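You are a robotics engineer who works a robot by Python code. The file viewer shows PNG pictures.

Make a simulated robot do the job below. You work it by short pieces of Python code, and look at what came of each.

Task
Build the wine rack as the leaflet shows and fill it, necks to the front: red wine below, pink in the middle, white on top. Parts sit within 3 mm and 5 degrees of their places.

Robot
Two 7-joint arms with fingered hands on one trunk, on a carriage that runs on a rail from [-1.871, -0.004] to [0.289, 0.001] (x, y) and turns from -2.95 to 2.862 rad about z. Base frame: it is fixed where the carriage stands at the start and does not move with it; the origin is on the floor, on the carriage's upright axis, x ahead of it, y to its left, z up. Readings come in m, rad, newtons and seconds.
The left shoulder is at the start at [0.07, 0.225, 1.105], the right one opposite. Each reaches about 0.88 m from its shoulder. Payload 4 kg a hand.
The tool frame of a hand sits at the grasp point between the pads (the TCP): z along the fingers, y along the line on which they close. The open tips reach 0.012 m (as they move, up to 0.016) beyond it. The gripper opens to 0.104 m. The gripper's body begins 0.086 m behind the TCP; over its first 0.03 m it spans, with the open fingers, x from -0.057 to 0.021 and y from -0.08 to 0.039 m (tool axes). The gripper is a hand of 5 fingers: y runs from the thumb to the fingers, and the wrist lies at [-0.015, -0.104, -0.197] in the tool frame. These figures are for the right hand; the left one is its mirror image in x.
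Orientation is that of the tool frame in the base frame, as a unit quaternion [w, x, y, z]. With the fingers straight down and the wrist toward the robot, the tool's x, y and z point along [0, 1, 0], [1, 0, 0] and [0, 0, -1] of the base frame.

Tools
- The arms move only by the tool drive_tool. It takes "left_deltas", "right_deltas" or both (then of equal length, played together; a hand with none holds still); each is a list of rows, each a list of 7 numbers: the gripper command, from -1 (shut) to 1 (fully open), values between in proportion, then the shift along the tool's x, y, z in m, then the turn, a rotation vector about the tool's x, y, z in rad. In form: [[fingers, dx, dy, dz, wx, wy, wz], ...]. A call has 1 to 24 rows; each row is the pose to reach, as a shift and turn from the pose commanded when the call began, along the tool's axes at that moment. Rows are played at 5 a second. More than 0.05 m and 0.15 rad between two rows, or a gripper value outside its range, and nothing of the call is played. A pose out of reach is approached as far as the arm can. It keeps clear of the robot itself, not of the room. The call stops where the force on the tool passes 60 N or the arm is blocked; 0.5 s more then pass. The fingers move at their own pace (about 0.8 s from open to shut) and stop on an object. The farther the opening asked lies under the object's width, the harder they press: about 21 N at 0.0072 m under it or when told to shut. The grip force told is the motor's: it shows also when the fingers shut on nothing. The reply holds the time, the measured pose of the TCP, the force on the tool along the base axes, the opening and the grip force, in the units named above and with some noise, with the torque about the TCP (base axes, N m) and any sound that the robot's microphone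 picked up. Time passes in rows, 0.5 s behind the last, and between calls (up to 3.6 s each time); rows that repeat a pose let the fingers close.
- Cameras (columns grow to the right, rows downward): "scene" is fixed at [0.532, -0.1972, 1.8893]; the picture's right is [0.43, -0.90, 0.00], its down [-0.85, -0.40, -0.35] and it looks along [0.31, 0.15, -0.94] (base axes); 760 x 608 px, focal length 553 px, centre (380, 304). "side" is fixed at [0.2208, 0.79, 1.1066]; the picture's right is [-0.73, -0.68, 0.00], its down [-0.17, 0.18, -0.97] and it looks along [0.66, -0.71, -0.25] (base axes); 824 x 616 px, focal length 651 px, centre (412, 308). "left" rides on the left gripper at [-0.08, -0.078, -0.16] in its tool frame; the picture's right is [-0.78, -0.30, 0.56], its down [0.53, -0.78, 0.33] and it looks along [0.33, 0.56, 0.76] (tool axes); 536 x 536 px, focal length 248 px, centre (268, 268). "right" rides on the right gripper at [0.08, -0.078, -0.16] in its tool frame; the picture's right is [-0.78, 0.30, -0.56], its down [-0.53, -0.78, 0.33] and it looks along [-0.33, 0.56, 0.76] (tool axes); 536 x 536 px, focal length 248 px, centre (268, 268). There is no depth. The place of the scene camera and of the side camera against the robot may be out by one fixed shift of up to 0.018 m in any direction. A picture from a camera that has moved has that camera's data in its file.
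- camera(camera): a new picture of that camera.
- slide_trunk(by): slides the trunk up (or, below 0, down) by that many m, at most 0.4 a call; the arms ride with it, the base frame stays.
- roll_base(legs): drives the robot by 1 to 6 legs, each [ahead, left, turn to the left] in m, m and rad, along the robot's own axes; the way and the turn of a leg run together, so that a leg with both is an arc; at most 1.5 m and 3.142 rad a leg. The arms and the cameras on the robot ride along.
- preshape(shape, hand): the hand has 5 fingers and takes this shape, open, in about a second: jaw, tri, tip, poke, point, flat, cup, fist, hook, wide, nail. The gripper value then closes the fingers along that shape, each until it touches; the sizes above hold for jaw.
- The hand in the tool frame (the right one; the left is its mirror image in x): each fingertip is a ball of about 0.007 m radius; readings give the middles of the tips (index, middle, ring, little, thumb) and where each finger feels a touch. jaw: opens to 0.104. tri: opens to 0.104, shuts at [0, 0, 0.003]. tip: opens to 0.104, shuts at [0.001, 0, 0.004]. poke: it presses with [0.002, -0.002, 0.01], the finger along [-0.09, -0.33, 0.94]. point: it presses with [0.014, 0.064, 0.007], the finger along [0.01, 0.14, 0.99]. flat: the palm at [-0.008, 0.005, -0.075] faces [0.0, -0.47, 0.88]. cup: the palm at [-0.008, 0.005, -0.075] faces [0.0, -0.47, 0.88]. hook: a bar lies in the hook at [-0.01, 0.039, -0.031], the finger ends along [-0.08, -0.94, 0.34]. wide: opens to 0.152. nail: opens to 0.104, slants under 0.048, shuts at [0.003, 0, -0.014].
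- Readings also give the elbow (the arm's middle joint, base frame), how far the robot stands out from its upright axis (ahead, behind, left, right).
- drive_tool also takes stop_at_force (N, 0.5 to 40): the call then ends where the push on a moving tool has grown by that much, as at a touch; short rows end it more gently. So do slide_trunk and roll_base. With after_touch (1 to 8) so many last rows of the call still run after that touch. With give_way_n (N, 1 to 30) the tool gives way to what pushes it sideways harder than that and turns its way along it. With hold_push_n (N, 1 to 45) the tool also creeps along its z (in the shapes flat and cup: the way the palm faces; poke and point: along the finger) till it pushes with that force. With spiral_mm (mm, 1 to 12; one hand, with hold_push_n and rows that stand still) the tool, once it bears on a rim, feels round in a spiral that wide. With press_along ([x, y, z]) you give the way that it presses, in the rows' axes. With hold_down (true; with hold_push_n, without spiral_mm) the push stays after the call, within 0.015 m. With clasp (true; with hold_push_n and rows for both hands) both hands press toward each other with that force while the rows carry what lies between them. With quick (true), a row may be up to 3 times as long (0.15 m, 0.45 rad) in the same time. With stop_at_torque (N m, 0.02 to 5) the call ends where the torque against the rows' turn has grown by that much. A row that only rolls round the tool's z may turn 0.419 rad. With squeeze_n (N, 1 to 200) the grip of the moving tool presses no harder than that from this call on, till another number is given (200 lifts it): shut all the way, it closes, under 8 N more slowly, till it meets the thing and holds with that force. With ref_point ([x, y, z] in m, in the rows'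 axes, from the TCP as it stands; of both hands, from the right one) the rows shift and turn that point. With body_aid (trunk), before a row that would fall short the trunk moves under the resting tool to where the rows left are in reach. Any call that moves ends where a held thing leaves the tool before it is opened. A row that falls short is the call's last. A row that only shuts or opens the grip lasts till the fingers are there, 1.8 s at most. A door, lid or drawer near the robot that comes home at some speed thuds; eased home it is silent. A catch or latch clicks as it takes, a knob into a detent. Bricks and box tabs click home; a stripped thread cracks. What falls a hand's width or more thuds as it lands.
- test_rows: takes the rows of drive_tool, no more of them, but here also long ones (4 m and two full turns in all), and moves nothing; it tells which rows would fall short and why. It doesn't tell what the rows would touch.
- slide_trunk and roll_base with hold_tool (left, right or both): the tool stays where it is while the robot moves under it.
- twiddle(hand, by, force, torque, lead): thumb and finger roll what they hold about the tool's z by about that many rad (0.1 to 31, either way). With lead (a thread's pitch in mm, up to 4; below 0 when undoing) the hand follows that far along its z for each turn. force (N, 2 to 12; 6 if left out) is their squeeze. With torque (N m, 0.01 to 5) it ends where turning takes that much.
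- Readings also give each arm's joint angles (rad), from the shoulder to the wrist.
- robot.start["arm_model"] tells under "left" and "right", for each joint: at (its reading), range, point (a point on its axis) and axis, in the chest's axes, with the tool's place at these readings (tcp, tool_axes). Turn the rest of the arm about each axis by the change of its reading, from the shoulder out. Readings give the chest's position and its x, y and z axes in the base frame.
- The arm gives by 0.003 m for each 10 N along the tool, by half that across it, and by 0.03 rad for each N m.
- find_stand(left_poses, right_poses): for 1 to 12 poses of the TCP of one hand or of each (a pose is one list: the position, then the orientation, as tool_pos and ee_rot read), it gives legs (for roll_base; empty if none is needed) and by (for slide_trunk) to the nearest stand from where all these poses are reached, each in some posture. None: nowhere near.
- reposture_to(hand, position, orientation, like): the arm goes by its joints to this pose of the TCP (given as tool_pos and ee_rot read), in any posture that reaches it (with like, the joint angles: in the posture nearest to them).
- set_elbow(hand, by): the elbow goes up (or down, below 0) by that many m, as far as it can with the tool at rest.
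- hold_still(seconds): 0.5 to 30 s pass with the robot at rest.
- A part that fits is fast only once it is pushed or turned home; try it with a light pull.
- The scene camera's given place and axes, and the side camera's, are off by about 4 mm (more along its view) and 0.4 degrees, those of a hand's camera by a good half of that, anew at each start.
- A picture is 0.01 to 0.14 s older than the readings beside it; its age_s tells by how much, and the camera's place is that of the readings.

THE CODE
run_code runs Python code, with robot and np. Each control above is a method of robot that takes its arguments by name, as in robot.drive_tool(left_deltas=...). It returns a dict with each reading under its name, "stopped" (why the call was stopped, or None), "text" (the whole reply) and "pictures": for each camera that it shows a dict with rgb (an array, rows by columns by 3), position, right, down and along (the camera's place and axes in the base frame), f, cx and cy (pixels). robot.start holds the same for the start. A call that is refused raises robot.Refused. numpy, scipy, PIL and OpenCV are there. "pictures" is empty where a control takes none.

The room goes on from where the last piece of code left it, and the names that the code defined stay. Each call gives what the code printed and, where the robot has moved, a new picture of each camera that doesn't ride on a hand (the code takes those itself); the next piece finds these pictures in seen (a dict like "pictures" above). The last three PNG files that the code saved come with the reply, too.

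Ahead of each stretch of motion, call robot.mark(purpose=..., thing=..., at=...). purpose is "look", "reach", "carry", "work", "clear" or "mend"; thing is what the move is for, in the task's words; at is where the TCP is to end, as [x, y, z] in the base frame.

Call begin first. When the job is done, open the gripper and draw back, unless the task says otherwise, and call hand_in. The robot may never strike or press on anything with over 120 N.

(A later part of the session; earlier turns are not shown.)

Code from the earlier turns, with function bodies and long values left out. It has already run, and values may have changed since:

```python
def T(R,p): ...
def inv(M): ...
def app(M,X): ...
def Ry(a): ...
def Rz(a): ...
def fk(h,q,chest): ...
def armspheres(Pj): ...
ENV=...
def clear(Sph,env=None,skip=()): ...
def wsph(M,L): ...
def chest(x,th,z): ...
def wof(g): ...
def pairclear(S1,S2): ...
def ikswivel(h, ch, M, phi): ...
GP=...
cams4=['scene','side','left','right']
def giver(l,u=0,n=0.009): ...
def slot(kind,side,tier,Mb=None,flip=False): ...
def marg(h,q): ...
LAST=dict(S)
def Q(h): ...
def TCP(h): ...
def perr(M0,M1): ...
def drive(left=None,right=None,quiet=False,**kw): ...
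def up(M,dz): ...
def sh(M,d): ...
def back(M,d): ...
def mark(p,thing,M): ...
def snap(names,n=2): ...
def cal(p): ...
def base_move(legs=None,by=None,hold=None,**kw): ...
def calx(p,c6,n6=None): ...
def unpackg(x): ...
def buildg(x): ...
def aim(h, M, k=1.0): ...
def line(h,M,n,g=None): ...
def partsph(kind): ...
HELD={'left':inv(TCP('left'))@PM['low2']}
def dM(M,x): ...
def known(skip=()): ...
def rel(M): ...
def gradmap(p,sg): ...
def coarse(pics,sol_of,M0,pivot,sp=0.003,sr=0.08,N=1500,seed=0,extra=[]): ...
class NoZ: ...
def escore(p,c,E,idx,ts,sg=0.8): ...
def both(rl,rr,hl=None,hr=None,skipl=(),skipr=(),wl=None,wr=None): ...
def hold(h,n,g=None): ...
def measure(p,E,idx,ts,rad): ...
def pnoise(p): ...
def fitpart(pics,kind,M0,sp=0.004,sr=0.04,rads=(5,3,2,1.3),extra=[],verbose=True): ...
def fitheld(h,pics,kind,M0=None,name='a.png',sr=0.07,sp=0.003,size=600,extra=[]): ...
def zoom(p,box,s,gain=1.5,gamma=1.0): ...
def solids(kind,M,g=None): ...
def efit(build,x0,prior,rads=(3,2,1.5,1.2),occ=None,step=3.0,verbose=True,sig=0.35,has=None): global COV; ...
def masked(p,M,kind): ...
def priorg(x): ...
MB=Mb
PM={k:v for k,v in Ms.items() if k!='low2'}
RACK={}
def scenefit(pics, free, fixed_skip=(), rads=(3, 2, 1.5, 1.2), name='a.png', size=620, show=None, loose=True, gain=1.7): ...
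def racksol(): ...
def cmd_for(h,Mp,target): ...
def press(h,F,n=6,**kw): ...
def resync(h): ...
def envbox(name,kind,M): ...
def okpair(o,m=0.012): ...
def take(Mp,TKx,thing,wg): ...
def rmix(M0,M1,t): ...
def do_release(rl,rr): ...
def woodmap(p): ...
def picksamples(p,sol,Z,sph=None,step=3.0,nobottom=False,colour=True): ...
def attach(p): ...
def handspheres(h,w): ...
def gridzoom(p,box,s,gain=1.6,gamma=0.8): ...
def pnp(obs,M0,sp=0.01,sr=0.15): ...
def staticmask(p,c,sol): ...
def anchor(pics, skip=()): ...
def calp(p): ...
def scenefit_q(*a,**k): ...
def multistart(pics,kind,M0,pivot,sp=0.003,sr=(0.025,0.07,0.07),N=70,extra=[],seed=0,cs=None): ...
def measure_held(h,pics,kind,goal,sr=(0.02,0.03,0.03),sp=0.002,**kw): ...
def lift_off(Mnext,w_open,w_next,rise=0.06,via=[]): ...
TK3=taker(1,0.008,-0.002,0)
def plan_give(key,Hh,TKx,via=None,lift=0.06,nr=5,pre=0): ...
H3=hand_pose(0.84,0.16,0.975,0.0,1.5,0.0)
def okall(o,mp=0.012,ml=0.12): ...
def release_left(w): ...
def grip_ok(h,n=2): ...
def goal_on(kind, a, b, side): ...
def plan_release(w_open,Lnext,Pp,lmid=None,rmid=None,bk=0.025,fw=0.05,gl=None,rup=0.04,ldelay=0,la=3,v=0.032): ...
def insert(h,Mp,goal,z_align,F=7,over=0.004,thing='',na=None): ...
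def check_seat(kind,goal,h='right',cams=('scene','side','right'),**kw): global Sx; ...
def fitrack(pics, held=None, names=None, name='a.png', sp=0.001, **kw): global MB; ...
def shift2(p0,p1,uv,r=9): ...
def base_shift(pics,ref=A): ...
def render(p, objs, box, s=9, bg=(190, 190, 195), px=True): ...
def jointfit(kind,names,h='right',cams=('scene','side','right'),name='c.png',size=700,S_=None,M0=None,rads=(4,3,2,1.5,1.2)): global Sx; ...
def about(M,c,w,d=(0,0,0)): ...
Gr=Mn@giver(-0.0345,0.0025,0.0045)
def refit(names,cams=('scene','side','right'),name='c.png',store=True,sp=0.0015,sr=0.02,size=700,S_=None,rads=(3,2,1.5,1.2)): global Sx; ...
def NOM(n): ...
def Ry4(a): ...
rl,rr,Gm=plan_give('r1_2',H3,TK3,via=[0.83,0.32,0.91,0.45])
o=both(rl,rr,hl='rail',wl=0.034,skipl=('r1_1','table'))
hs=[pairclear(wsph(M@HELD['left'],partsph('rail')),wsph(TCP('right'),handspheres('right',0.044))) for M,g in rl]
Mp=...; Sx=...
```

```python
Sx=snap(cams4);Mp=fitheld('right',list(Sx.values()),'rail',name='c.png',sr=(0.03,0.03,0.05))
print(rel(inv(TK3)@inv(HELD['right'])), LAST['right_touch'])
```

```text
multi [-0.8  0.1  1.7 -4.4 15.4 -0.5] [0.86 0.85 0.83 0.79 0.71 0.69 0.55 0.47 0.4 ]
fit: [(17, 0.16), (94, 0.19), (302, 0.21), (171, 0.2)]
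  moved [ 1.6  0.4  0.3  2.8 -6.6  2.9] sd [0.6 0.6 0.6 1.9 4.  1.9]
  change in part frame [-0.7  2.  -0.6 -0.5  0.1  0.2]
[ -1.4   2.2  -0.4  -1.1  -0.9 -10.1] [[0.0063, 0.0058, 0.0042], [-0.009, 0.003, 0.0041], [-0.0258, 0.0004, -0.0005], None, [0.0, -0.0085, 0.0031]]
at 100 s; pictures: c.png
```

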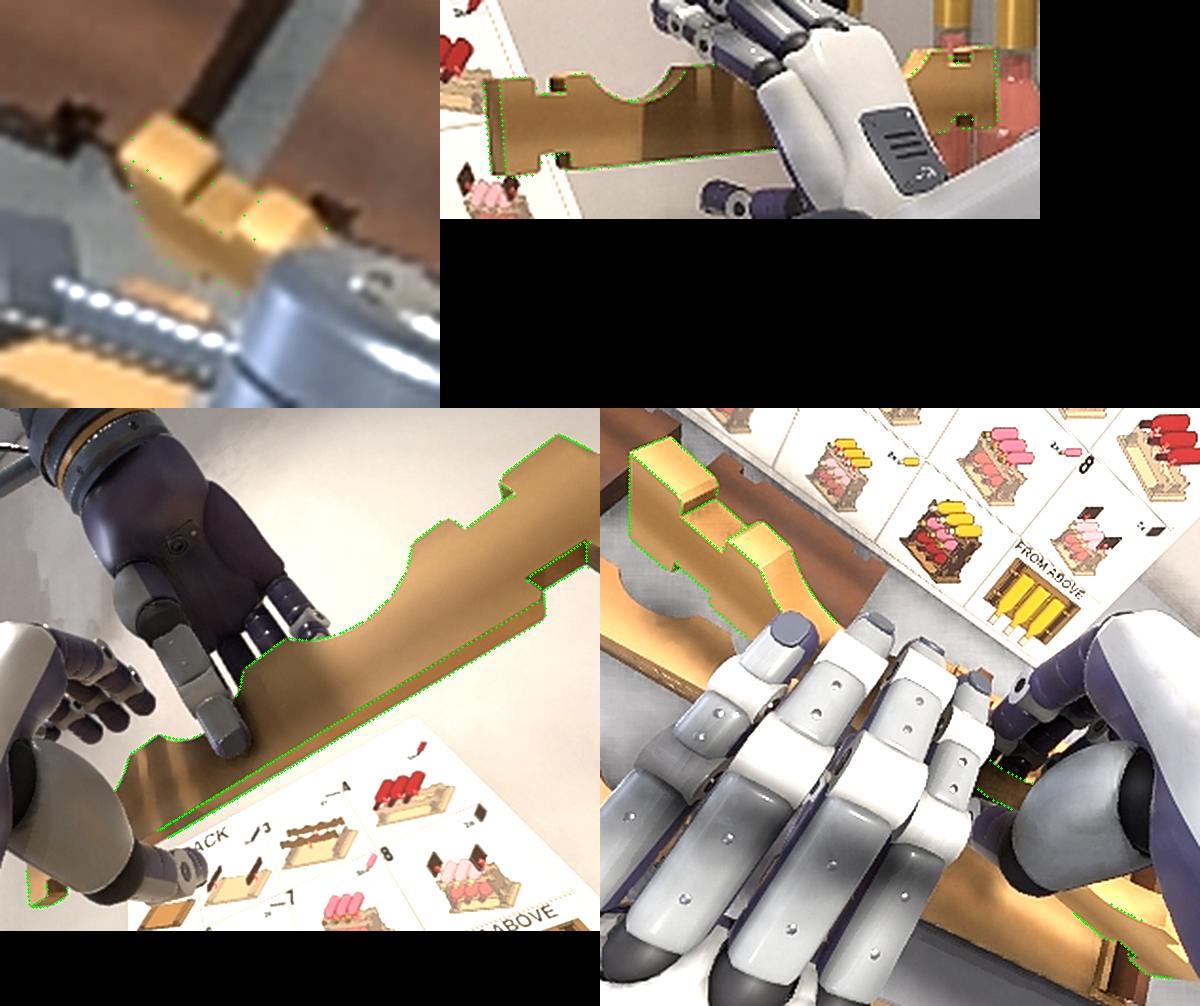

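```python
def bframe(name,psi): return T(Rz(psi)[:3,:3],ENV[name][1][:3,3])
def bgrip(t,h=0.09,d=0.003):
    return T(np.array([[np.sin(t),0,np.cos(t)],[0,-1,0],[np.cos(t),0,-np.sin(t)]]),[d,0,h])
RB=0.0285
def bseat(tier,k,rho,Mb=None):
    Mb=MB if Mb is None else Mb
    z=(inv(Mb)@slot('rail',1,tier))[2,3]+0.001+GP['railH']/2-GP['scd']+RB
    a=np.array([0,-np.sin(rho),-np.cos(rho)]);ax=np.array([-1.,0,0])
    return Mb@T(np.c_[a,np.cross(ax,a),ax],[0.074,k*GP['pitch'],z])
print(bseat(0,-1,0.35)@bgrip(0.3))
def bestpose(h,ch,M,env,skip=(),w=0.085,phis=range(-60,61,10),ymin=-0.52):
    out=[]
    Hs=wsph(M,handspheres(h,w));c1=clear(Hs,env,skip)
    for ph in phis:
        for q in ikswivel(h,ch,M,np.radians(ph)):
            if q[0]<-0.6 or abs(q[2])>2.45: continue
            Pj=fk(h,q,ch)[1];c2=clear(armspheres(Pj),env)
            out.append((min(c1[0],c2[0],0.03),marg(h,q),ph,q,c1,c2))
    return out
import itertools
def envwo(*ks): return {k:v for k,v in ENV.items() if k not in ks}
def search(name,gone,chs,ts=(0,0.25,0.5,0.75),psis=np.arange(-1.0,1.61,0.1),h=0.09,top=8,neg=True):
    env=envwo(*gone);res=[]
    for ch,t,psi in itertools.product(chs,ts,psis):
        G=bframe(name,psi)@bgrip(t,h);Hs=np.r_[wsph(G,handspheres('right',0.08)),wsph(back(G,0.04),handspheres('right',0.085))];c1=clear(Hs,env,(name,))
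        if c1[0]<0.008: continue
        o=[a for a in bestpose('right',chest(*ch),G,env,(name,),w=0.08) if (a[3][5]<0)==neg and a[1]>0.12 and a[0]>0.008]
        if o:
            a=max(o,key=lambda a:min(a[0],0.025)*20+min(a[1],0.4));res.append((min(a[0],c1[0]),ch,t,round(psi,1),[b[2] for b in o],np.round(a[3],2),c1[1],a[5][:2]))
    return res
ch0=(0.287,0.038,1.105)
for nm,gone in(('R1',()),('R2',('R1',)),('R3',('R1','R2'))):
    for neg in(True,False):
        res=search(nm,gone,[ch0],neg=neg);print(nm,'q6<0' if neg else 'q6>0',len(res))
        for t in(0,0.25,0.5,0.75):
            rs=[a for a in res if a[2]==t]
            if rs: a=max(rs,key=lambda a:a[0]);print('  t',t,'psi',[float(b[3]) for b in rs],'best %.3f'%a[0],a[3],a[4][0],a[4][-1],a[5],a[6],a[7])
```

```text
[[-0.9549 -0.0036  0.2968  0.8778]
 [-0.105   0.9394 -0.3264 -0.0779]
 [-0.2776 -0.3429 -0.8974  0.8503]
 [ 0.      0.      0.      1.    ]]
R1 q6<0 26
  t 0 psi [-0.1, -0.0, 0.1, 0.2] best 0.015 0.1 0 30 [ 1.02  0.97 -1.81  1.95 -0.52 -1.74 -2.65] W1 (0.03898917710764922, 'wallR')
  t 0.25 psi [-0.4, -0.3, -0.2, -0.1, -0.0, 0.1, 0.2] best 0.015 0.1 -60 30 [-0.01  0.43 -0.24  2.06 -0.73 -1.14  2.51] W1 (0.11719866255973088, 'table')
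  t 0.5 psi [-0.3, -0.2, -0.1, -0.0, 0.1, 0.2, 0.3] best 0.015 0.1 -60 30 [ 0.1   0.44 -0.24  2.11 -0.49 -1.39  2.2 ] W1 (0.13340407066130136, 'table')
  t 0.75 psi [-0.4, -0.3, -0.2, -0.1, -0.0, 0.1, 0.2, 0.3] best 0.016 0.2 -60 0 [ 0.2   0.46 -0.2   2.11 -0.26 -1.56  1.9 ] W3 (0.15048545012139392, 'table')
R1 q6>0 27
  t 0 psi [-0.4, -0.3, -0.2, -0.1, -0.0, 0.1, 0.2] best 0.015 0.1 -60 10 [-0.06  0.41 -0.26  1.95  2.09  0.98 -0.23] W1 (0.09888639990890621, 'table')
  t 0.25 psi [-0.4, -0.3, -0.2, -0.1, -0.0, 0.1, 0.2] best 0.015 0.1 -60 -10 [-0.01  0.43 -0.24  2.06  2.41  1.14 -0.63] W1 (0.11716551131663899, 'table')
  t 0.5 psi [-0.3, -0.2, -0.1, -0.0, 0.1, 0.2] best 0.015 0.1 -60 -50 [ 0.1   0.44 -0.24  2.11  2.65  1.39 -0.94] W1 (0.1333672902027164, 'table')
  t 0.75 psi [-0.4, -0.3, -0.2, -0.1, -0.0, 0.1, 0.2] best 0.016 0.2 30 30 [ 1.9   0.91 -2.44  2.11 -2.7   1.41  0.13] W3 (0.04772223461519472, 'wallR')
R2 q6<0 0
R2 q6>0 0
R3 q6<0 0
R3 q6>0 0
at 100 s; pictures: none, as the robot has not moved
```

```python
def handmap(name,gone,ts,psis,h,flip=False,w=0.078):
    env=envwo(*gone);print(name,'h',h,'flip',flip);print('      ',' '.join('%5.1f'%p for p in psis))
    for t in ts:
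        row=[]
        for psi in psis:
            G=bframe(name,psi)@bgrip(t,h)
            if flip: G=G@T(Rz(np.pi)[:3,:3],[0,0,0])
            Hs=np.r_[wsph(G,handspheres('right',w)),wsph(back(G,0.035),handspheres('right',w))];c=clear(Hs,env,(name,));c2=clear(wsph(G,handspheres('right',0.06))[44:],{name:ENV[name]});row.append('%2d%-3s'%(max(-9,c[0]*1000),c[1][:2] if c[0]<0.015 else ''))
        print('t %.2f'%t,' '.join(row),'self %.3f s%d'%(c2[0],c2[2]+44))
ps=np.arange(-1.2,1.3,0.15)
for nm,gone in(('R2',('R1',)),('R3',('R1','R2'))):
    for h in(0.09,0.11): handmap(nm,gone,(0,0.25,0.5,0.65,0.8,0.95),ps,h)
    handmap(nm,gone,(0,0.25,0.5,0.65,0.8,0.95),ps,0.09,True)
```

```text
R2 h 0.09 flip False
        -1.2  -1.1  -0.9  -0.8  -0.6  -0.5  -0.3  -0.2  -0.0   0.1   0.3   0.4   0.6   0.7   0.9   1.0   1.2
t 0.00 -9P2  -9P1  -9P1  -9P1  -9P1  -9W1  -9W1  -9W1   0W1  -4W2  -9W2  -9W3  -9W3  -9W3  -9W2  -9W2  -9W2  self 0.012 s44
t 0.25 -9P2  -9P1  -9P1  -9P1  -9P1  -9W1  -9W1  -9W1   0W1  -4W2  -9W2  -9W3  -9W3  -9W3  -9W2  -9W2  -9W2  self 0.012 s44
t 0.50 -9P2  -9P1  -9P1  -9P1  -9P1  -9W1  -9W1  -9W1  -2W1  -2W2  -9W2  -9W3  -9W3  -9W3  -9W2  -9W2  -9W2  self 0.010 s44
t 0.65 -9P2  -9P2  -9P1  -9P1  -9P1  -9W1  -9W1  -9W1   5W1   0W2  -9W2  -9W2  -9W3  -9W3  -9W2  -9W2  -9W2  self 0.008 s44
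t 0.80 -9P2  -9P2  -9P1  -9P1  -9P1  -9P1  -9W1  -9W1   8W1   2W2  -9W2  -9W2  -9W3  -9W3  -9W2  -9W2  -9W2  self 0.006 s44
t 0.95 -9P2  -9P2  -3P2  -9P1  -9P1  -9P1  -9P1  -2P1  15     7W2   0W2  -3W2  -2W2  -3W2  -9W2  -9W2  -9W2  self 0.001 s50
R2 h 0.11 flip False
        -1.2  -1.1  -0.9  -0.8  -0.6  -0.5  -0.3  -0.2  -0.0   0.1   0.3   0.4   0.6   0.7   0.9   1.0   1.2
t 0.00 -9P2  -9P1  -9P1  -9P1  -9P1  -9W1  -9W1  -9W1   0W1  -4W2  -9W2  -9W3  -9W3  -9W3  -9W2  -9W2  -9W2  self 0.012 s44
t 0.25 -9P2  -9P1  -9P1  -9P1  -9P1  -9W1  -9W1  -9W1   0W1  -4W2  -9W2  -9W3  -9W3  -9W3  -9W2  -9W2  -9W2  self 0.012 s44
t 0.50 -9P2  -9P1  -9P1  -9P1  -9P1  -9W1  -9W1  -9W1   5W1  -2W2  -9W2  -9W2  -9W3  -9W3  -9W2  -9W2  -9W2  self 0.010 s44
t 0.65 -9P2  -6P2  -9P1  -9P1  -9P1  -9W1  -9W1  -9W1   7W1   0W2  -9W2  -9W2  -9W3  -9W3  -9W2  -9W2  -9W2  self 0.008 s44
t 0.80 -9P2  -7P2  -9P1  -9P1  -9P1  -9P1  -9P1  -7W1   8W1   5W2  -6W2  -9W2  -9W3  -9W3  -9W2  -9W2  -9W2  self 0.006 s44
t 0.95 -9P2  -9P2  -3P2  -9P1  -9P1  -9P1  -9P1   2P1  15    10W2   6W2   2W2   4R3  -1W2  -9W2  -9W2  -9W2  self 0.003 s46
R2 h 0.09 flip True
        -1.2  -1.1  -0.9  -0.8  -0.6  -0.5  -0.3  -0.2  -0.0   0.1   0.3   0.4   0.6   0.7   0.9   1.0   1.2
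t 0.00 -9W1  -9W1  -9ta  -9ta  -9W3  -9W3  -9W3  -9W3  -9W2  -9W2  -9W2  -9W2  -9wa  -9wa  -9wa  -9wa  -9wa  self 0.012 s44
t 0.25 -9W1  -9W1   2P2   7W3  -9W3  -9W3  -9W3  -9W3  -9W2  -9W2  -9W2  -9W2  -9wa  -9wa  -9wa  -9wa  -9wa  self 0.012 s44
t 0.50 -9W1  -9W1   3P2  10P2  -9W3  -9W3  -9W3  -9W3  -9W2  -9W2  -9W2  -9wa  -9wa  -9wa  -9wa  -9wa  -9wa  self 0.010 s44
t 0.65 -9W1  -9W1   5P2   9P2  -9W3  -9W3  -9W3  -9W3  -9W2  -9W2  -9W2  -9wa  -9wa  -9wa  -9wa  -9wa  -9wa  self 0.004 s58
t 0.80 -9W1   6W1   9P2  10P2   0W3  -8W2  -9W2  -9W2  -9W2  -9W2  -9W2  -8wa  -9wa  -9wa  -9wa  -9wa  -9wa  self -0.004 s58
t 0.95  1W1  17    14P2  12P2  -5W2  -9W2  -9W2  -9W2  -9W2  -9W2  -1W2   3wa  -4wa  -9wa  -9wa  -9R3  -9R3  self -0.011 s59
R3 h 0.09 flip False
        -1.2  -1.1  -0.9  -0.8  -0.6  -0.5  -0.3  -0.2  -0.0   0.1   0.3   0.4   0.6   0.7   0.9   1.0   1.2
t 0.00 -9P2  -9P2  -9P2  -9P1  -9P1   1W2  -7W2  -9W2  -9W2  -9W3  -9W3  -9W2  -9W2  -9wa  -9wa  -9wa  -9wa  self 0.012 s44
t 0.25 -9P2  -9P2  -9P2  -9P1  -9P1  -1W2  -9W2  -9W2  -9W2  -9W3  -9W2  -9W2  -9W2  -9wa  -9wa  -9wa  -9wa  self 0.012 s44
t 0.50 -9P2  -9P2  -9P2  -9P2  -8P1   0W2  -9W2  -9W2  -9W2  -9W2  -9W2  -9W2  -9W2  -9W2  -9wa  -9wa  -9wa  self 0.010 s44
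t 0.65 -9P2  -9P2  -9P2  -9P2   5P1   1W2  -7W2  -9W2  -9W2  -9W2  -9W2  -9W2  -9W2  -9W2  -9wa  -9wa  -9wa  self 0.008 s44
t 0.80 -9P2  -9P2  -9P2  -9P2   0P2   6W2  -1W2  -3W2  -5W2  -9W2  -9W2  -9W2  -9W2  -9W2  -9wa  -9wa  -9wa  self 0.006 s44
t 0.95 -4P2  -9P2  -9P2  -9P2  -7P2  14W2  10W2  11W2  12W2  -2W2  -9W2  -9W2  -9W2  -9W2  -9W2  -9wa  -9wa  self 0.001 s50
R3 h 0.11 flip False
        -1.2  -1.1  -0.9  -0.8  -0.6  -0.5  -0.3  -0.2  -0.0   0.1   0.3   0.4   0.6   0.7   0.9   1.0   1.2
t 0.00 -9P2  -9P2  -9P2  -9P1  -9P1   1W2  -7W2  -9W2  -9W2  -9W3  -9W3  -9W2  -9W2  -9wa  -9wa  -9wa  -9wa  self 0.012 s44
t 0.25 -9P2  -9P2  -9P2  -9P1  -9P1  -1W2  -9W2  -9W2  -9W2  -9W3  -9W2  -9W2  -9W2  -9wa  -9wa  -9wa  -9wa  self 0.012 s44
t 0.50 -9P2  -9P2  -9P2  -9P2  -4P1   0W2  -9W2  -9W2  -9W2  -9W2  -9W2  -9W2  -9W2  -9wa  -9wa  -9wa  -9wa  self 0.010 s44
t 0.65 -9P2  -9P2  -9P2  -9P2   5P1   1W2  -7W2  -9W2  -9W2  -9W2  -9W2  -9W2  -9W2  -9W2  -9wa  -9wa  -9wa  self 0.008 s44
t 0.80 -9P2  -9P2  -9P2  -9P2   0P2   9W2   3W2   4W2   1W2  -9W2  -9W2  -9W2  -9W2  -9W2  -9wa  -9wa  -9wa  self 0.006 s44
t 0.95  6P2  -9P2  -9P2  -9P2  -1P2  19    17    19    13W2  -2W2  -9W2  -9W2  -9W2  -9W2  -9W2  -9wa  -9wa  self 0.003 s46
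R3 h 0.09 flip True
        -1.2  -1.1  -0.9  -0.8  -0.6  -0.5  -0.3  -0.2  -0.0   0.1   0.3   0.4   0.6   0.7   0.9   1.0   1.2
t 0.00 -9ta  -9ta  -9ta  -9W3  -9W3  -9W2  -9W2  -9W2  -9wa  -9wa  -9wa  -9wa  -9wa  -9wa  -9wa  -9wa  -9wa  self 0.012 s44
t 0.25 26    13W2  -9W2  -9W3  -9W2  -9W2  -9W2  -9W2  -9wa  -9wa  -9wa  -9wa  -9wa  -9wa  -9wa  -9wa  -9wa  self 0.012 s44
t 0.50 27     7W2  -9W2  -9W2  -9W2  -9W2  -9W2  -9wa  -9wa  -9wa  -9wa  -9wa  -9wa  -9wa  -9wa  -9wa  -9wa  self 0.010 s44
t 0.65 16    -6W2  -9W2  -9W2  -9W2  -9W2  -9W2  -9wa  -9wa  -9wa  -9wa  -9wa  -9wa  -9wa  -9wa  -9wa  -9wa  self 0.004 s58
t 0.80 -2W2  -9W2  -9W2  -9W2  -9W2  -9W2  -6wa  -9wa  -9wa  -9wa  -9wa  -9wa  -9wa  -9wa  -9wa  -9wa  -9wa  self -0.004 s58
t 0.95 -9W2  -9W2  -9W2  -9W2  -9W2  -5W2  -9wa  -9wa  -9wa  -9wa  -9wa  -9wa  -9wa  -9wa  -9wa  -9wa  -9wa  self -0.011 s59
at 100 s; pictures: none, as the robot has not moved
```

```python
FL=T(Rz(np.pi)[:3,:3],[0,0,0])
def bg(t,h,d=0.003,flip=False): return bgrip(t,h,d)@(FL if flip else np.eye(4))
def table_(M,ch,env,skip=(),w=0.07,phis=range(-75,61,15)):
    for neg in(True,False):
        s=''
        for ph in phis:
            qs=[q for q in ikswivel('right',ch,M,np.radians(ph)) if (q[5]<0)==neg and q[0]>-0.7 and abs(q[2])<2.5]
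            if qs:
                q=qs[0];c=clear(armspheres(fk('right',q,ch)[1]),env);s+=' %d:[%.1f %.1f %.1f %.1f|%d]'%(ph,q[3],q[4],q[5],q[6],c[0]*1000)
        print('   ','neg' if neg else 'pos',s)
C=chest(*ch0)
for flip,t,rho in((False,0.95,0.35),(False,0.4,0.35),(True,0.3,-0.35),(True,0.6,-0.35)):
    for tier,k in((0,-1),(0,1),(2,-1),(2,1)):
        M=bseat(tier,k,rho)@bg(t,0.1,flip=flip);print('place flip',flip,'t',t,tier,k,'hand',clear(wsph(M,handspheres('right',0.066)),ENV)[:2]);table_(M,C,ENV)
for nm,gone,flip,t,psi in(('R1',(),False,0.95,0.1),('R2',('R1',),False,0.95,0),('R3',('R1','R2'),False,0.95,-0.3),('R1',(),True,0.3,-0.3),('R2',('R1',),True,0.45,-0.78),('R3',('R1','R2'),True,0.3,-1.2)):
    M=bframe(nm,psi)@bg(t,0.1,flip=flip);env=envwo(*gone);print('pick',nm,flip,t,psi,clear(wsph(M,handspheres('right',0.075)),env,(nm,))[:2]);table_(M,C,env)
print(Q('right'))
```

```text
0:[1.8 -2.7 1.2 2.5|110] -15:[1.8 -2.7 1.2 2.7|96] 0:[1.8 -2.6 1.0 2.9|93] 30:[1.8 -2.6 0.8 -2.9|156] 45:[1.8 -2.6 0.7 -2.6|181] 60:[1.8 -2.7 0.6 -2.3|205]
place flip False t 0.95 2 -1 hand (0.10138834117331222, 'W1')
    neg  -75:[2.1 0.5 -2.0 -1.3|96] -60:[2.1 0.7 -1.8 -1.1|110] -45:[2.1 0.8 -1.7 -1.0|85] -30:[2.1 1.0 -1.5 -0.8|77] -15:[2.1 1.1 -1.3 -0.7|98] 0:[2.1 1.2 -1.1 -0.6|85] 15:[2.1 1.2 -0.9 -0.5|89] 30:[2.1 1.3 -0.7 -0.4|111] 45:[2.1 1.3 -0.4 -0.3|150]
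    pos  -75:[2.1 -2.6 2.0 1.8|96] -60:[2.1 -2.5 1.8 2.0|110] -45:[2.1 -2.3 1.7 2.2|85] -30:[2.1 -2.2 1.5 2.3|77] -15:[2.1 -2.1 1.3 2.4|98] 0:[2.1 -2.0 1.1 2.5|85] 15:[2.1 -1.9 0.9 2.6|89] 30:[2.1 -1.9 0.7 2.7|111] 45:[2.1 -1.8 0.4 2.9|150]
place flip False t 0.95 2 1 hand (0.1949729621523372, 'r0B')
    neg  -75:[1.8 0.2 -1.9 -1.3|115] -60:[1.8 0.4 -1.8 -1.1|118] -45:[1.8 0.6 -1.7 -0.9|103] -30:[1.8 0.8 -1.6 -0.7|92] -15:[1.8 0.9 -1.4 -0.6|107] 0:[1.8 1.0 -1.2 -0.4|151] 15:[1.8 1.1 -1.1 -0.3|207] 30:[1.8 1.2 -0.9 -0.2|231] 45:[1.8 1.3 -0.7 -0.1|258] 60:[1.8 1.4 -0.4 -0.0|295]
    pos  -60:[1.8 -2.7 1.8 2.1|118] -45:[1.8 -2.6 1.7 2.3|103] -30:[1.8 -2.4 1.6 2.4|92] -15:[1.8 -2.2 1.4 2.6|107] 0:[1.8 -2.1 1.2 2.7|151] 15:[1.8 -2.0 1.1 2.8|207] 30:[1.8 -1.9 0.9 2.9|231]
place flip False t 0.4 0 -1 hand (0.0343843836995049, 'r0B')
    neg  -75:[1.7 0.5 -1.9 -1.2|84] -60:[1.7 0.7 -1.8 -1.0|77] -45:[1.7 0.9 -1.6 -0.8|72] -30:[1.7 1.0 -1.5 -0.7|70] -15:[1.7 1.2 -1.3 -0.6|72] 0:[1.7 1.3 -1.1 -0.6|77] 15:[1.7 1.5 -0.9 -0.5|84] 30:[1.7 1.6 -0.7 -0.5|93] 45:[1.7 1.8 -0.5 -0.6|103]
    pos  -75:[1.7 -2.7 1.9 2.0|84] -60:[1.7 -2.4 1.8 2.1|77] -45:[1.7 -2.3 1.6 2.3|72] -30:[1.7 -2.1 1.5 2.4|70] -15:[1.7 -2.0 1.3 2.5|72] 0:[1.7 -1.8 1.1 2.6|77] 15:[1.7 -1.7 0.9 2.6|84] 30:[1.7 -1.5 0.7 2.6|93] 45:[1.7 -1.3 0.5 2.6|103]
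place flip False t 0.4 0 1 hand (0.011105976903651511, 'lowL')
    neg  -75:[1.5 0.3 -1.8 -1.0|97] -60:[1.5 0.6 -1.7 -0.8|95] -45:[1.5 0.8 -1.6 -0.7|113] -30:[1.5 0.9 -1.4 -0.6|104] -15:[1.5 1.1 -1.3 -0.5|91] 0:[1.5 1.3 -1.1 -0.4|102] 15:[1.5 1.4 -0.9 -0.4|129] 30:[1.5 1.6 -0.8 -0.3|155] 45:[1.5 1.8 -0.6 -0.4|179] 60:[1.5 2.2 -0.4 -0.5|198]
    pos  -75:[1.5 -2.8 1.8 2.1|97] -60:[1.5 -2.6 1.7 2.3|95] -45:[1.5 -2.4 1.6 2.5|113] -30:[1.5 -2.2 1.4 2.6|104] -15:[1.5 -2.0 1.3 2.7|91] 0:[1.5 -1.9 1.1 2.7|102] 15:[1.5 -1.7 0.9 2.8|129] 30:[1.5 -1.5 0.8 2.8|155] 45:[1.5 -1.3 0.6 2.8|179] 60:[1.5 -1.0 0.4 2.6|198]
place flip False t 0.4 2 -1 hand (0.10063788486835365, 'W1')
    neg  -45:[1.6 1.1 -1.9 -0.7|89] -30:[1.6 1.3 -1.7 -0.7|87] -15:[1.6 1.5 -1.6 -0.6|117] 0:[1.6 1.7 -1.4 -0.6|137] 15:[1.6 1.9 -1.2 -0.7|140] 30:[1.6 2.1 -1.0 -0.8|158] 45:[1.6 2.3 -0.8 -0.9|189]
    pos  -45:[1.6 -2.0 1.9 2.4|89] -30:[1.6 -1.8 1.7 2.5|87] -15:[1.6 -1.6 1.6 2.5|117] 0:[1.6 -1.5 1.4 2.5|137] 15:[1.6 -1.3 1.2 2.5|140] 30:[1.6 -1.1 1.0 2.4|158] 45:[1.6 -0.8 0.8 2.2|189]
place flip False t 0.4 2 1 hand (0.1973159663519335, 'r0B')
    neg  -60:[1.4 0.7 -2.0 -0.8|115] -45:[1.4 0.9 -1.9 -0.7|100] -30:[1.4 1.2 -1.7 -0.6|110] -15:[1.4 1.4 -1.6 -0.5|139] 0:[1.4 1.6 -1.4 -0.5|177] 15:[1.4 1.8 -1.2 -0.5|224] 30:[1.4 2.0 -1.1 -0.6|274] 45:[1.4 2.2 -0.9 -0.7|294] 60:[1.4 2.6 -0.8 -0.9|313]
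    pos  -60:[1.4 -2.4 2.0 2.4|115] -45:[1.4 -2.2 1.9 2.5|100] -30:[1.4 -2.0 1.7 2.6|110] -15:[1.4 -1.8 1.6 2.6|139] 0:[1.4 -1.6 1.4 2.6|177] 15:[1.4 -1.4 1.2 2.6|224] 30:[1.4 -1.2 1.1 2.6|274] 45:[1.4 -0.9 0.9 2.5|294] 60:[1.4 -0.6 0.8 2.3|313]
place flip True t 0.3 0 -1 hand (0.008752137656685796, 'lowR')
    neg  -15:[1.7 1.0 -1.9 2.9|77] 0:[1.7 1.2 -1.7 3.0|88]
    pos  -15:[1.7 -2.2 1.9 -0.3|77] 0:[1.7 -2.0 1.7 -0.2|88] 15:[1.7 -1.8 1.5 -0.1|110] 30:[1.7 -1.6 1.3 -0.1|127] 45:[1.7 -1.5 1.1 -0.1|138]
place flip True t 0.3 0 1 hand (0.04080323274004038, 'lowL')
    neg  -15:[1.3 1.0 -1.9 3.0|96]
    pos  -15:[1.3 -2.2 1.9 -0.2|96] 0:[1.3 -1.9 1.8 -0.1|105] 15:[1.3 -1.7 1.6 -0.1|133] 30:[1.3 -1.5 1.4 -0.0|173] 45:[1.3 -1.3 1.3 -0.1|214] 60:[1.3 -1.1 1.1 -0.1|242]
place flip True t 0.3 2 -1 hand (0.08270209278986841, 'W1')
    neg  0:[1.6 1.5 -2.0 2.8|167] 15:[1.6 1.6 -1.8 2.9|191] 30:[1.6 1.8 -1.6 2.8|205] 45:[1.6 2.0 -1.4 2.8|232] 60:[1.6 2.2 -1.3 2.7|270]
    pos  0:[1.6 -1.7 2.0 -0.3|167] 15:[1.6 -1.5 1.8 -0.3|191] 30:[1.6 -1.3 1.6 -0.3|205] 45:[1.6 -1.2 1.4 -0.4|232] 60:[1.6 -1.0 1.3 -0.5|270]
place flip True t 0.3 2 1 hand (0.19723242023828602, 'r0B')
    neg  15:[1.2 1.6 -1.9 2.9|220] 30:[1.2 1.8 -1.7 2.9|264] 45:[1.2 2.0 -1.6 2.8|308] 60:[1.2 2.2 -1.4 2.8|339]
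    pos  15:[1.2 -1.5 1.9 -0.2|220] 30:[1.2 -1.3 1.7 -0.2|264] 45:[1.2 -1.1 1.6 -0.3|308] 60:[1.2 -0.9 1.4 -0.4|339]
place flip True t 0.6 0 -1 hand (0.003698418643990297, 'lowR')
    neg  15:[1.8 1.1 -1.6 -2.9|120] 30:[1.8 1.2 -1.4 -2.8|141] 45:[1.8 1.3 -1.2 -2.7|158]
    pos  -15:[1.8 -2.4 1.9 -0.0|79] 0:[1.8 -2.2 1.8 0.1|82] 15:[1.8 -2.1 1.6 0.2|120] 30:[1.8 -1.9 1.4 0.3|141] 45:[1.8 -1.8 1.2 0.4|158]
place flip True t 0.6 0 1 hand (0.04116868491339535, 'lowL')
    neg  0:[1.5 1.0 -1.8 -2.9|100] 15:[1.5 1.2 -1.6 -2.9|127] 30:[1.5 1.4 -1.5 -2.8|169] 45:[1.5 1.5 -1.3 -2.8|218] 60:[1.5 1.7 -1.1 -2.8|228]
    pos  -15:[1.5 -2.4 1.9 0.1|97] 0:[1.5 -2.2 1.8 0.2|100] 15:[1.5 -2.0 1.6 0.3|127] 30:[1.5 -1.8 1.5 0.3|169] 45:[1.5 -1.6 1.3 0.4|218] 60:[1.5 -1.4 1.1 0.4|228]
place flip True t 0.6 2 -1 hand (0.0826091979151259, 'W1')
    neg 
    pos  0:[1.8 -1.9 2.0 -0.0|153] 15:[1.8 -1.7 1.8 0.0|181] 30:[1.8 -1.6 1.6 0.0|196] 45:[1.8 -1.4 1.4 0.0|224] 60:[1.8 -1.3 1.2 -0.0|265]
place flip True t 0.6 2 1 hand (0.19526524313956406, 'r0B')
    neg 
    pos  15:[1.4 -1.8 1.9 0.1|212] 30:[1.4 -1.6 1.7 0.1|264] 45:[1.4 -1.4 1.5 0.1|315] 60:[1.4 -1.2 1.3 0.0|338]
pick R1 False 0.95 0.1 (0.01744632810385863, 'W1')
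    neg  -75:[2.0 -0.4 -1.8 1.6|128] -60:[2.0 -0.2 -1.9 1.8|126] -45:[2.0 -0.0 -1.9 2.1|110] -30:[2.0 0.2 -1.9 2.3|67] -15:[2.0 0.4 -1.8 2.5|40] 0:[2.0 0.5 -1.7 2.7|30] 15:[2.0 0.7 -1.6 2.9|40]
    pos  -75:[2.0 2.7 1.8 -1.5|128] -15:[2.0 -2.8 1.8 -0.6|40] 0:[2.0 -2.6 1.7 -0.4|30] 15:[2.0 -2.5 1.6 -0.2|40] 30:[2.0 -2.3 1.4 -0.0|67]
pick R2 False 0.95 0 (0.016457284322630238, 'W1')
    neg  -75:[1.2 -0.4 -1.5 1.7|20] -60:[1.2 -0.2 -1.5 1.9|28] -45:[1.2 0.0 -1.5 2.0|35] -30:[1.2 0.2 -1.5 2.2|32] -15:[1.2 0.4 -1.4 2.3|24] 0:[1.2 0.6 -1.4 2.5|27] 15:[1.2 0.8 -1.3 2.6|40] 30:[1.2 1.0 -1.2 2.7|49]
    pos  -75:[1.2 2.8 1.5 -1.4|20] -15:[1.2 -2.7 1.4 -0.8|24] 0:[1.2 -2.5 1.4 -0.7|27] 15:[1.2 -2.4 1.3 -0.6|40] 30:[1.2 -2.2 1.2 -0.5|49]
pick R3 False 0.95 -0.3 (0.02782320879112342, 'W2')
    neg  -75:[0.5 -0.5 -1.3 2.0|45] -60:[0.5 -0.3 -1.3 2.1|38] -45:[0.5 -0.0 -1.3 2.2|32] -30:[0.5 0.2 -1.3 2.2|29] -15:[0.5 0.4 -1.3 2.3|29] 0:[0.5 0.7 -1.2 2.4|31] 15:[0.5 0.9 -1.2 2.4|36] 30:[0.5 1.1 -1.1 2.4|43] 45:[0.5 1.4 -1.1 2.5|50]
    pos  -75:[0.5 2.6 1.3 -1.1|45] -15:[0.5 -2.7 1.3 -0.8|29] 0:[0.5 -2.5 1.2 -0.8|31] 15:[0.5 -2.2 1.2 -0.7|36] 30:[0.5 -2.0 1.1 -0.7|43] 45:[0.5 -1.8 1.1 -0.7|50]
pick R1 True 0.3 -0.3 (0.0006948374938526899, 'W1')
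    neg  -75:[2.1 0.9 -0.9 -1.9|143] -60:[2.1 0.9 -0.8 -1.8|142] -45:[2.1 0.9 -0.6 -1.5|87] -30:[2.1 0.7 -0.4 -1.2|37] -15:[2.1 0.2 -0.3 -0.6|0] 0:[2.1 -0.4 -0.3 0.2|-22] 15:[2.1 -0.7 -0.4 0.7|-27]
    pos  -75:[2.1 -2.2 0.9 1.2|143] -60:[2.1 -2.2 0.8 1.4|142] -45:[2.1 -2.3 0.6 1.6|87] -30:[2.1 -2.5 0.4 2.0|37] 0:[2.1 2.8 0.3 -3.0|-22] 15:[2.1 2.4 0.4 -2.4|-27]
pick R2 True 0.45 -0.78 (0.01640447754661866, 'P2')
    neg  -75:[1.4 0.3 -0.8 -1.3|19] -60:[1.4 0.3 -0.7 -1.0|12] -45:[1.4 0.3 -0.7 -0.8|7] -30:[1.4 0.2 -0.7 -0.5|4] -15:[1.4 0.2 -0.6 -0.2|1] 0:[1.4 0.1 -0.6 0.1|-1] 15:[1.4 0.0 -0.6 0.4|-2] 30:[1.4 -0.0 -0.6 0.8|0]
    pos 
pick R3 True 0.3 -1.2 (0.03351994301205392, 'W2')
    neg  -75:[1.0 -0.5 -0.6 -0.6|13] -60:[1.0 -0.4 -0.7 -0.4|1] -45:[1.0 -0.4 -0.7 -0.2|-6] -30:[1.0 -0.3 -0.8 -0.1|-10] -15:[1.0 -0.2 -0.8 0.1|-11] 0:[1.0 -0.1 -0.8 0.3|-11] 15:[1.0 0.0 -0.8 0.5|-10] 30:[1.0 0.1 -0.8 0.7|-7] 45:[1.0 0.2 -0.8 0.9|2]
    pos  -75:[1.0 2.6 0.6 2.5|13] -60:[1.0 2.7 0.7 2.7|1] -45:[1.0 2.8 0.7 2.9|-6]
[ 1.791  0.005 -1.632  1.442  1.244 -1.45   1.496]
at 100 s; pictures: none, as the robot has not moved
```

```python
goal=goal_on('rail','lowL','lowR',-1);print(goal[:3,3],rel(inv(slot('rail',-1,0))@goal))
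Pp=up(goal,0.028)@inv(HELD['right'])
GVT=giver(-0.022,0.001,0.0045)
Gt=PM['tB_2']@GVT;Ln=up(Gt,0.05)
print(Gt[:3,3],clear(wsph(Gt,handspheres('left',0.104)),ENV,('tB_2','tB_1','table')))
rl,rr=plan_release(0.068,Ln,Pp,lmid=[0.85,0.32,0.92],gl=1.0)
o=both(rl,rr,hr='rail')
n=max(len(rl),len(rr));rl2=rl+[rl[-1]]*(n-len(rl));rr2=rr+[rr[-1]]*(n-len(rr))
hs=[pairclear(wsph(b[0]@HELD['right'],partsph('rail')),wsph(a[0],handspheres('left',wof(a[1])))) for a,b in zip(rl2,rr2)];print(np.round(hs,3),okall(o))
```

```text
[ 0.8437 -0.0026  0.8184] [-0.5  1.  -0.1  0.  -0.   0. ]
[0.9828 0.3283 0.7832] (0.008240695109071973, 'leaflet', 0)
left n 16 err 0.0000 lim 0.23 | hand 0.031 r2_3 s40 r13 | arm 0.156 table s9 r0 | q [ 1.43  0.8  -1.59  1.32  1.12 -0.89  0.66] elb [0.59 0.47 1.07]
right n 16 err 0.0000 lim 0.41 | hand 0.010 lowR s105 r9 | arm 0.111 W3 s4 r9 | q [ 1.63  0.48 -1.85  1.88  0.86 -1.2   1.48] elb [ 0.68 -0.35  1.12]
pair [0.021, 0.042, 0.057, 0.052, 0.048, 0.073, 0.113, 0.136, 0.138, 0.134, 0.129, 0.132, 0.144, 0.148, 0.152, 0.155]
test: ['every row is in reach']
[0.023 0.058 0.057 0.052 0.048 0.073 0.113 0.143 0.163 0.17  0.17  0.158 0.149 0.148 0.152 0.155] True
at 100 s; pictures: scene, side
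```

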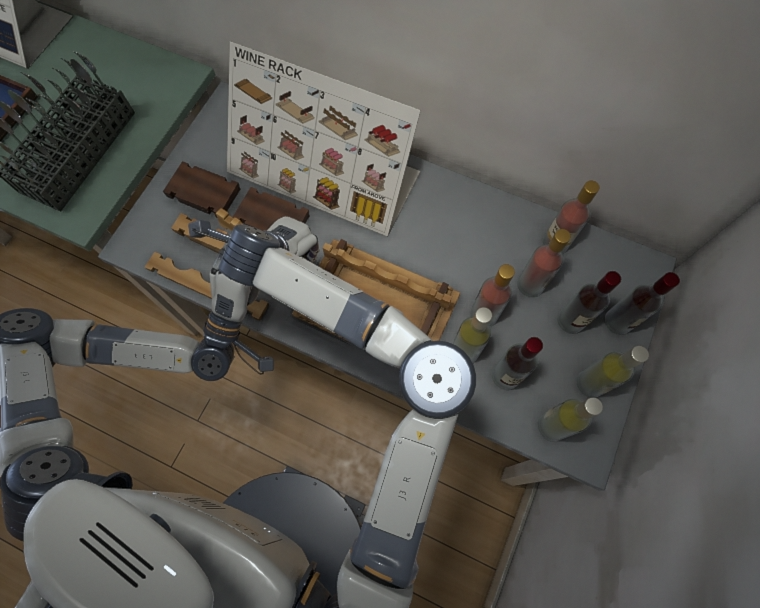

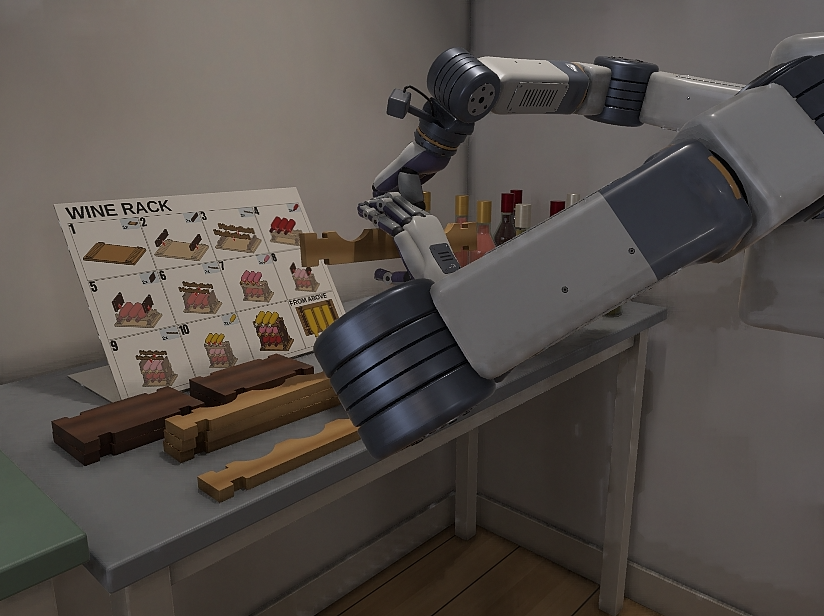

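```python
mark('carry','front rail of the lowest tier',Pp)
r=drive(left=rl,right=rr)
def align_fit(kind,a,b,side,cams=('scene','side','right'),name='c.png',S_=None,size=800,multi=True):
    global Sx,goal
    Sx=snap(cams) if S_ is None else S_;pics=[Sx[k] for k in cams]
    if multi: M1=measure_held('right',pics,kind,goal,name=None)
    else: M1=TCP('right')@HELD['right']
    Ms,cs=scenefit(pics,[(kind,M1,0.003,0.02)]+[(RACK[n][0],RACK[n][1],0.001,0.02) for n in(a,b)],fixed_skip=(a,b),rads=(2.5,2,1.5,1.2),name=name,size=size)
    old={n:RACK[n] for n in(a,b)}
    for n,M in zip((a,b),Ms[1:]): print(' ',n,'vs stored',rel(inv(RACK[n][1])@M));RACK[n]=(RACK[n][0],M)
    g2=goal_on(kind,a,b,side);print('  goal moved',rel(inv(goal)@g2),' part vs new goal',rel(inv(g2)@Ms[0]))
    s=GP['sy'] if kind=='rail' else GP['sx'];ax=0 if kind=='rail' else 1
    for n in(a,b):
        k,M=RACK[n];s2=GP['sy'] if k=='rail' else GP['sx'];nc=max([app(M,[e*s2,GP[k+'H']/2-GP['nd']/2,0]) for e in(-1,1)],key=lambda v:v[ax]*side)
        pc=min([app(Ms[0],[e*s,-GP[kind+'H']/2+GP['nd']/2,0]) for e in(-1,1)],key=lambda v:np.linalg.norm(v-nc));print('  notch offset at',n,np.round((pc-nc)*1000+[0,0,GP['nd']*1000],1))
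    RACK.update(old);HELD['right']=inv(TCP('right'))@Ms[0]
    return Ms[0],g2,Ms,cs
Mp,g2,Ms,cs=align_fit('rail','lowL','lowR',-1)
```

```text
t 103.4 stopped: None | base [0.2868, -0.0005, 0.038] z 1.1067
  * right_touch : [[0.0057, 0.0054, 0.0041], [-0.0103, 0.0031, 0.004], [-0.0263, 0.0007, 0.0001], None, [0.0001, -0.0084, 0.0034]]
  * left joints allow a turn about the tool's z of : [1.222, -1.92]
  * right joints allow a turn about the tool's z of : [2.094, -3.665]
  left [0.9818, 0.3277, 0.832] err [-1.  -0.6 -1.2  4.2  1.5  5.8] F [-0.4, -0.6, 0.2] Tq [-0.01, -0.03, 0.01] open 0.1019 grip 0.0 
     q [ 1.43  0.81 -1.57  1.33  1.11 -0.92  0.67] elb [0.5869, 0.4696, 1.0713] sw 1
  right [0.846, -0.0111, 0.846] err [ 0.1  0.9  1.3 -0.7 -0.1 -4.9] F [0.5, -0.2, -0.2] Tq [-0.01, -0.02, 0.02] open 0.005 grip 20.9 
     q [ 1.64  0.47 -1.85  1.88  0.87 -1.2   1.48] elb [0.6834, -0.3438, 1.1219] sw 11
multi [-0.1  0.2 -2.8  2.9  4.2 14.3] [0.83 0.83 0.83 0.83 0.83 0.83 0.83 0.56 0.49]
fit: [(702, 0.15), (1213, 0.19), (1388, 0.2)]
  obj 0 rail moved [ 0.1  0.  -0.   0.1  0.7  0.1] sd [0.1 0.1 0.2 1.7 3.  1. ]
  pic shifts [[-0.1, -0.1, 0.2, -0.0, -0.1, 0.1], [0.0, -0.2, 0.4, 0.0, 0.4, 0.0], [1.2, -0.0, 0.8, 0.4, 2.7, -0.2]]
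  in-hand change [-0.2 -2.8  0.1 -0.3  0.8 -0.2]  part vs goal [-1.1 26.4 -0.  -0.3  0.5 -0.1]
fit: [(689, 0.15), (1216, 0.19), (1370, 0.17)]
  obj 0 rail moved [-0.1  0.1  0.1 -0.3 -0.3 -0.2] sd [0.1 0.1 0.2 1.7 3.  1. ]
  obj 1 low moved [ -0.4  -0.1   0.1 -11.3   0.3  -4. ] sd [0.2 0.2 0.2 9.  3.8 1.9]
  obj 2 low moved [-0.3 -0.2  0.1  0.7 -1.7  2.7] sd [ 0.3  0.4  0.7 14.6  9.   6.4]
  pic shifts [[-0.1, -0.1, 0.2, -0.0, -0.1, 0.1], [-0.0, -0.1, 0.4, 0.0, 0.4, -0.1], [1.1, 0.3, 0.9, -0.5, 2.5, -0.7]]
  lowL vs stored [-0.4  0.1  0.1 -0.6 -0.2 -0. ]
  lowR vs stored [-0.3  0.   0.2  0.   0.2  0.1]
  goal moved [0.1 0.  0.4 0.  0.  0. ]  part vs new goal [-1.3 26.5 -0.3 -0.3  0.5 -0.1]
  notch offset at lowL [-0.9  1.2 26.9]
  notch offset at lowR [ 1.3  1.3 26.1]
at 103 s; pictures: scene, side, c.png
```

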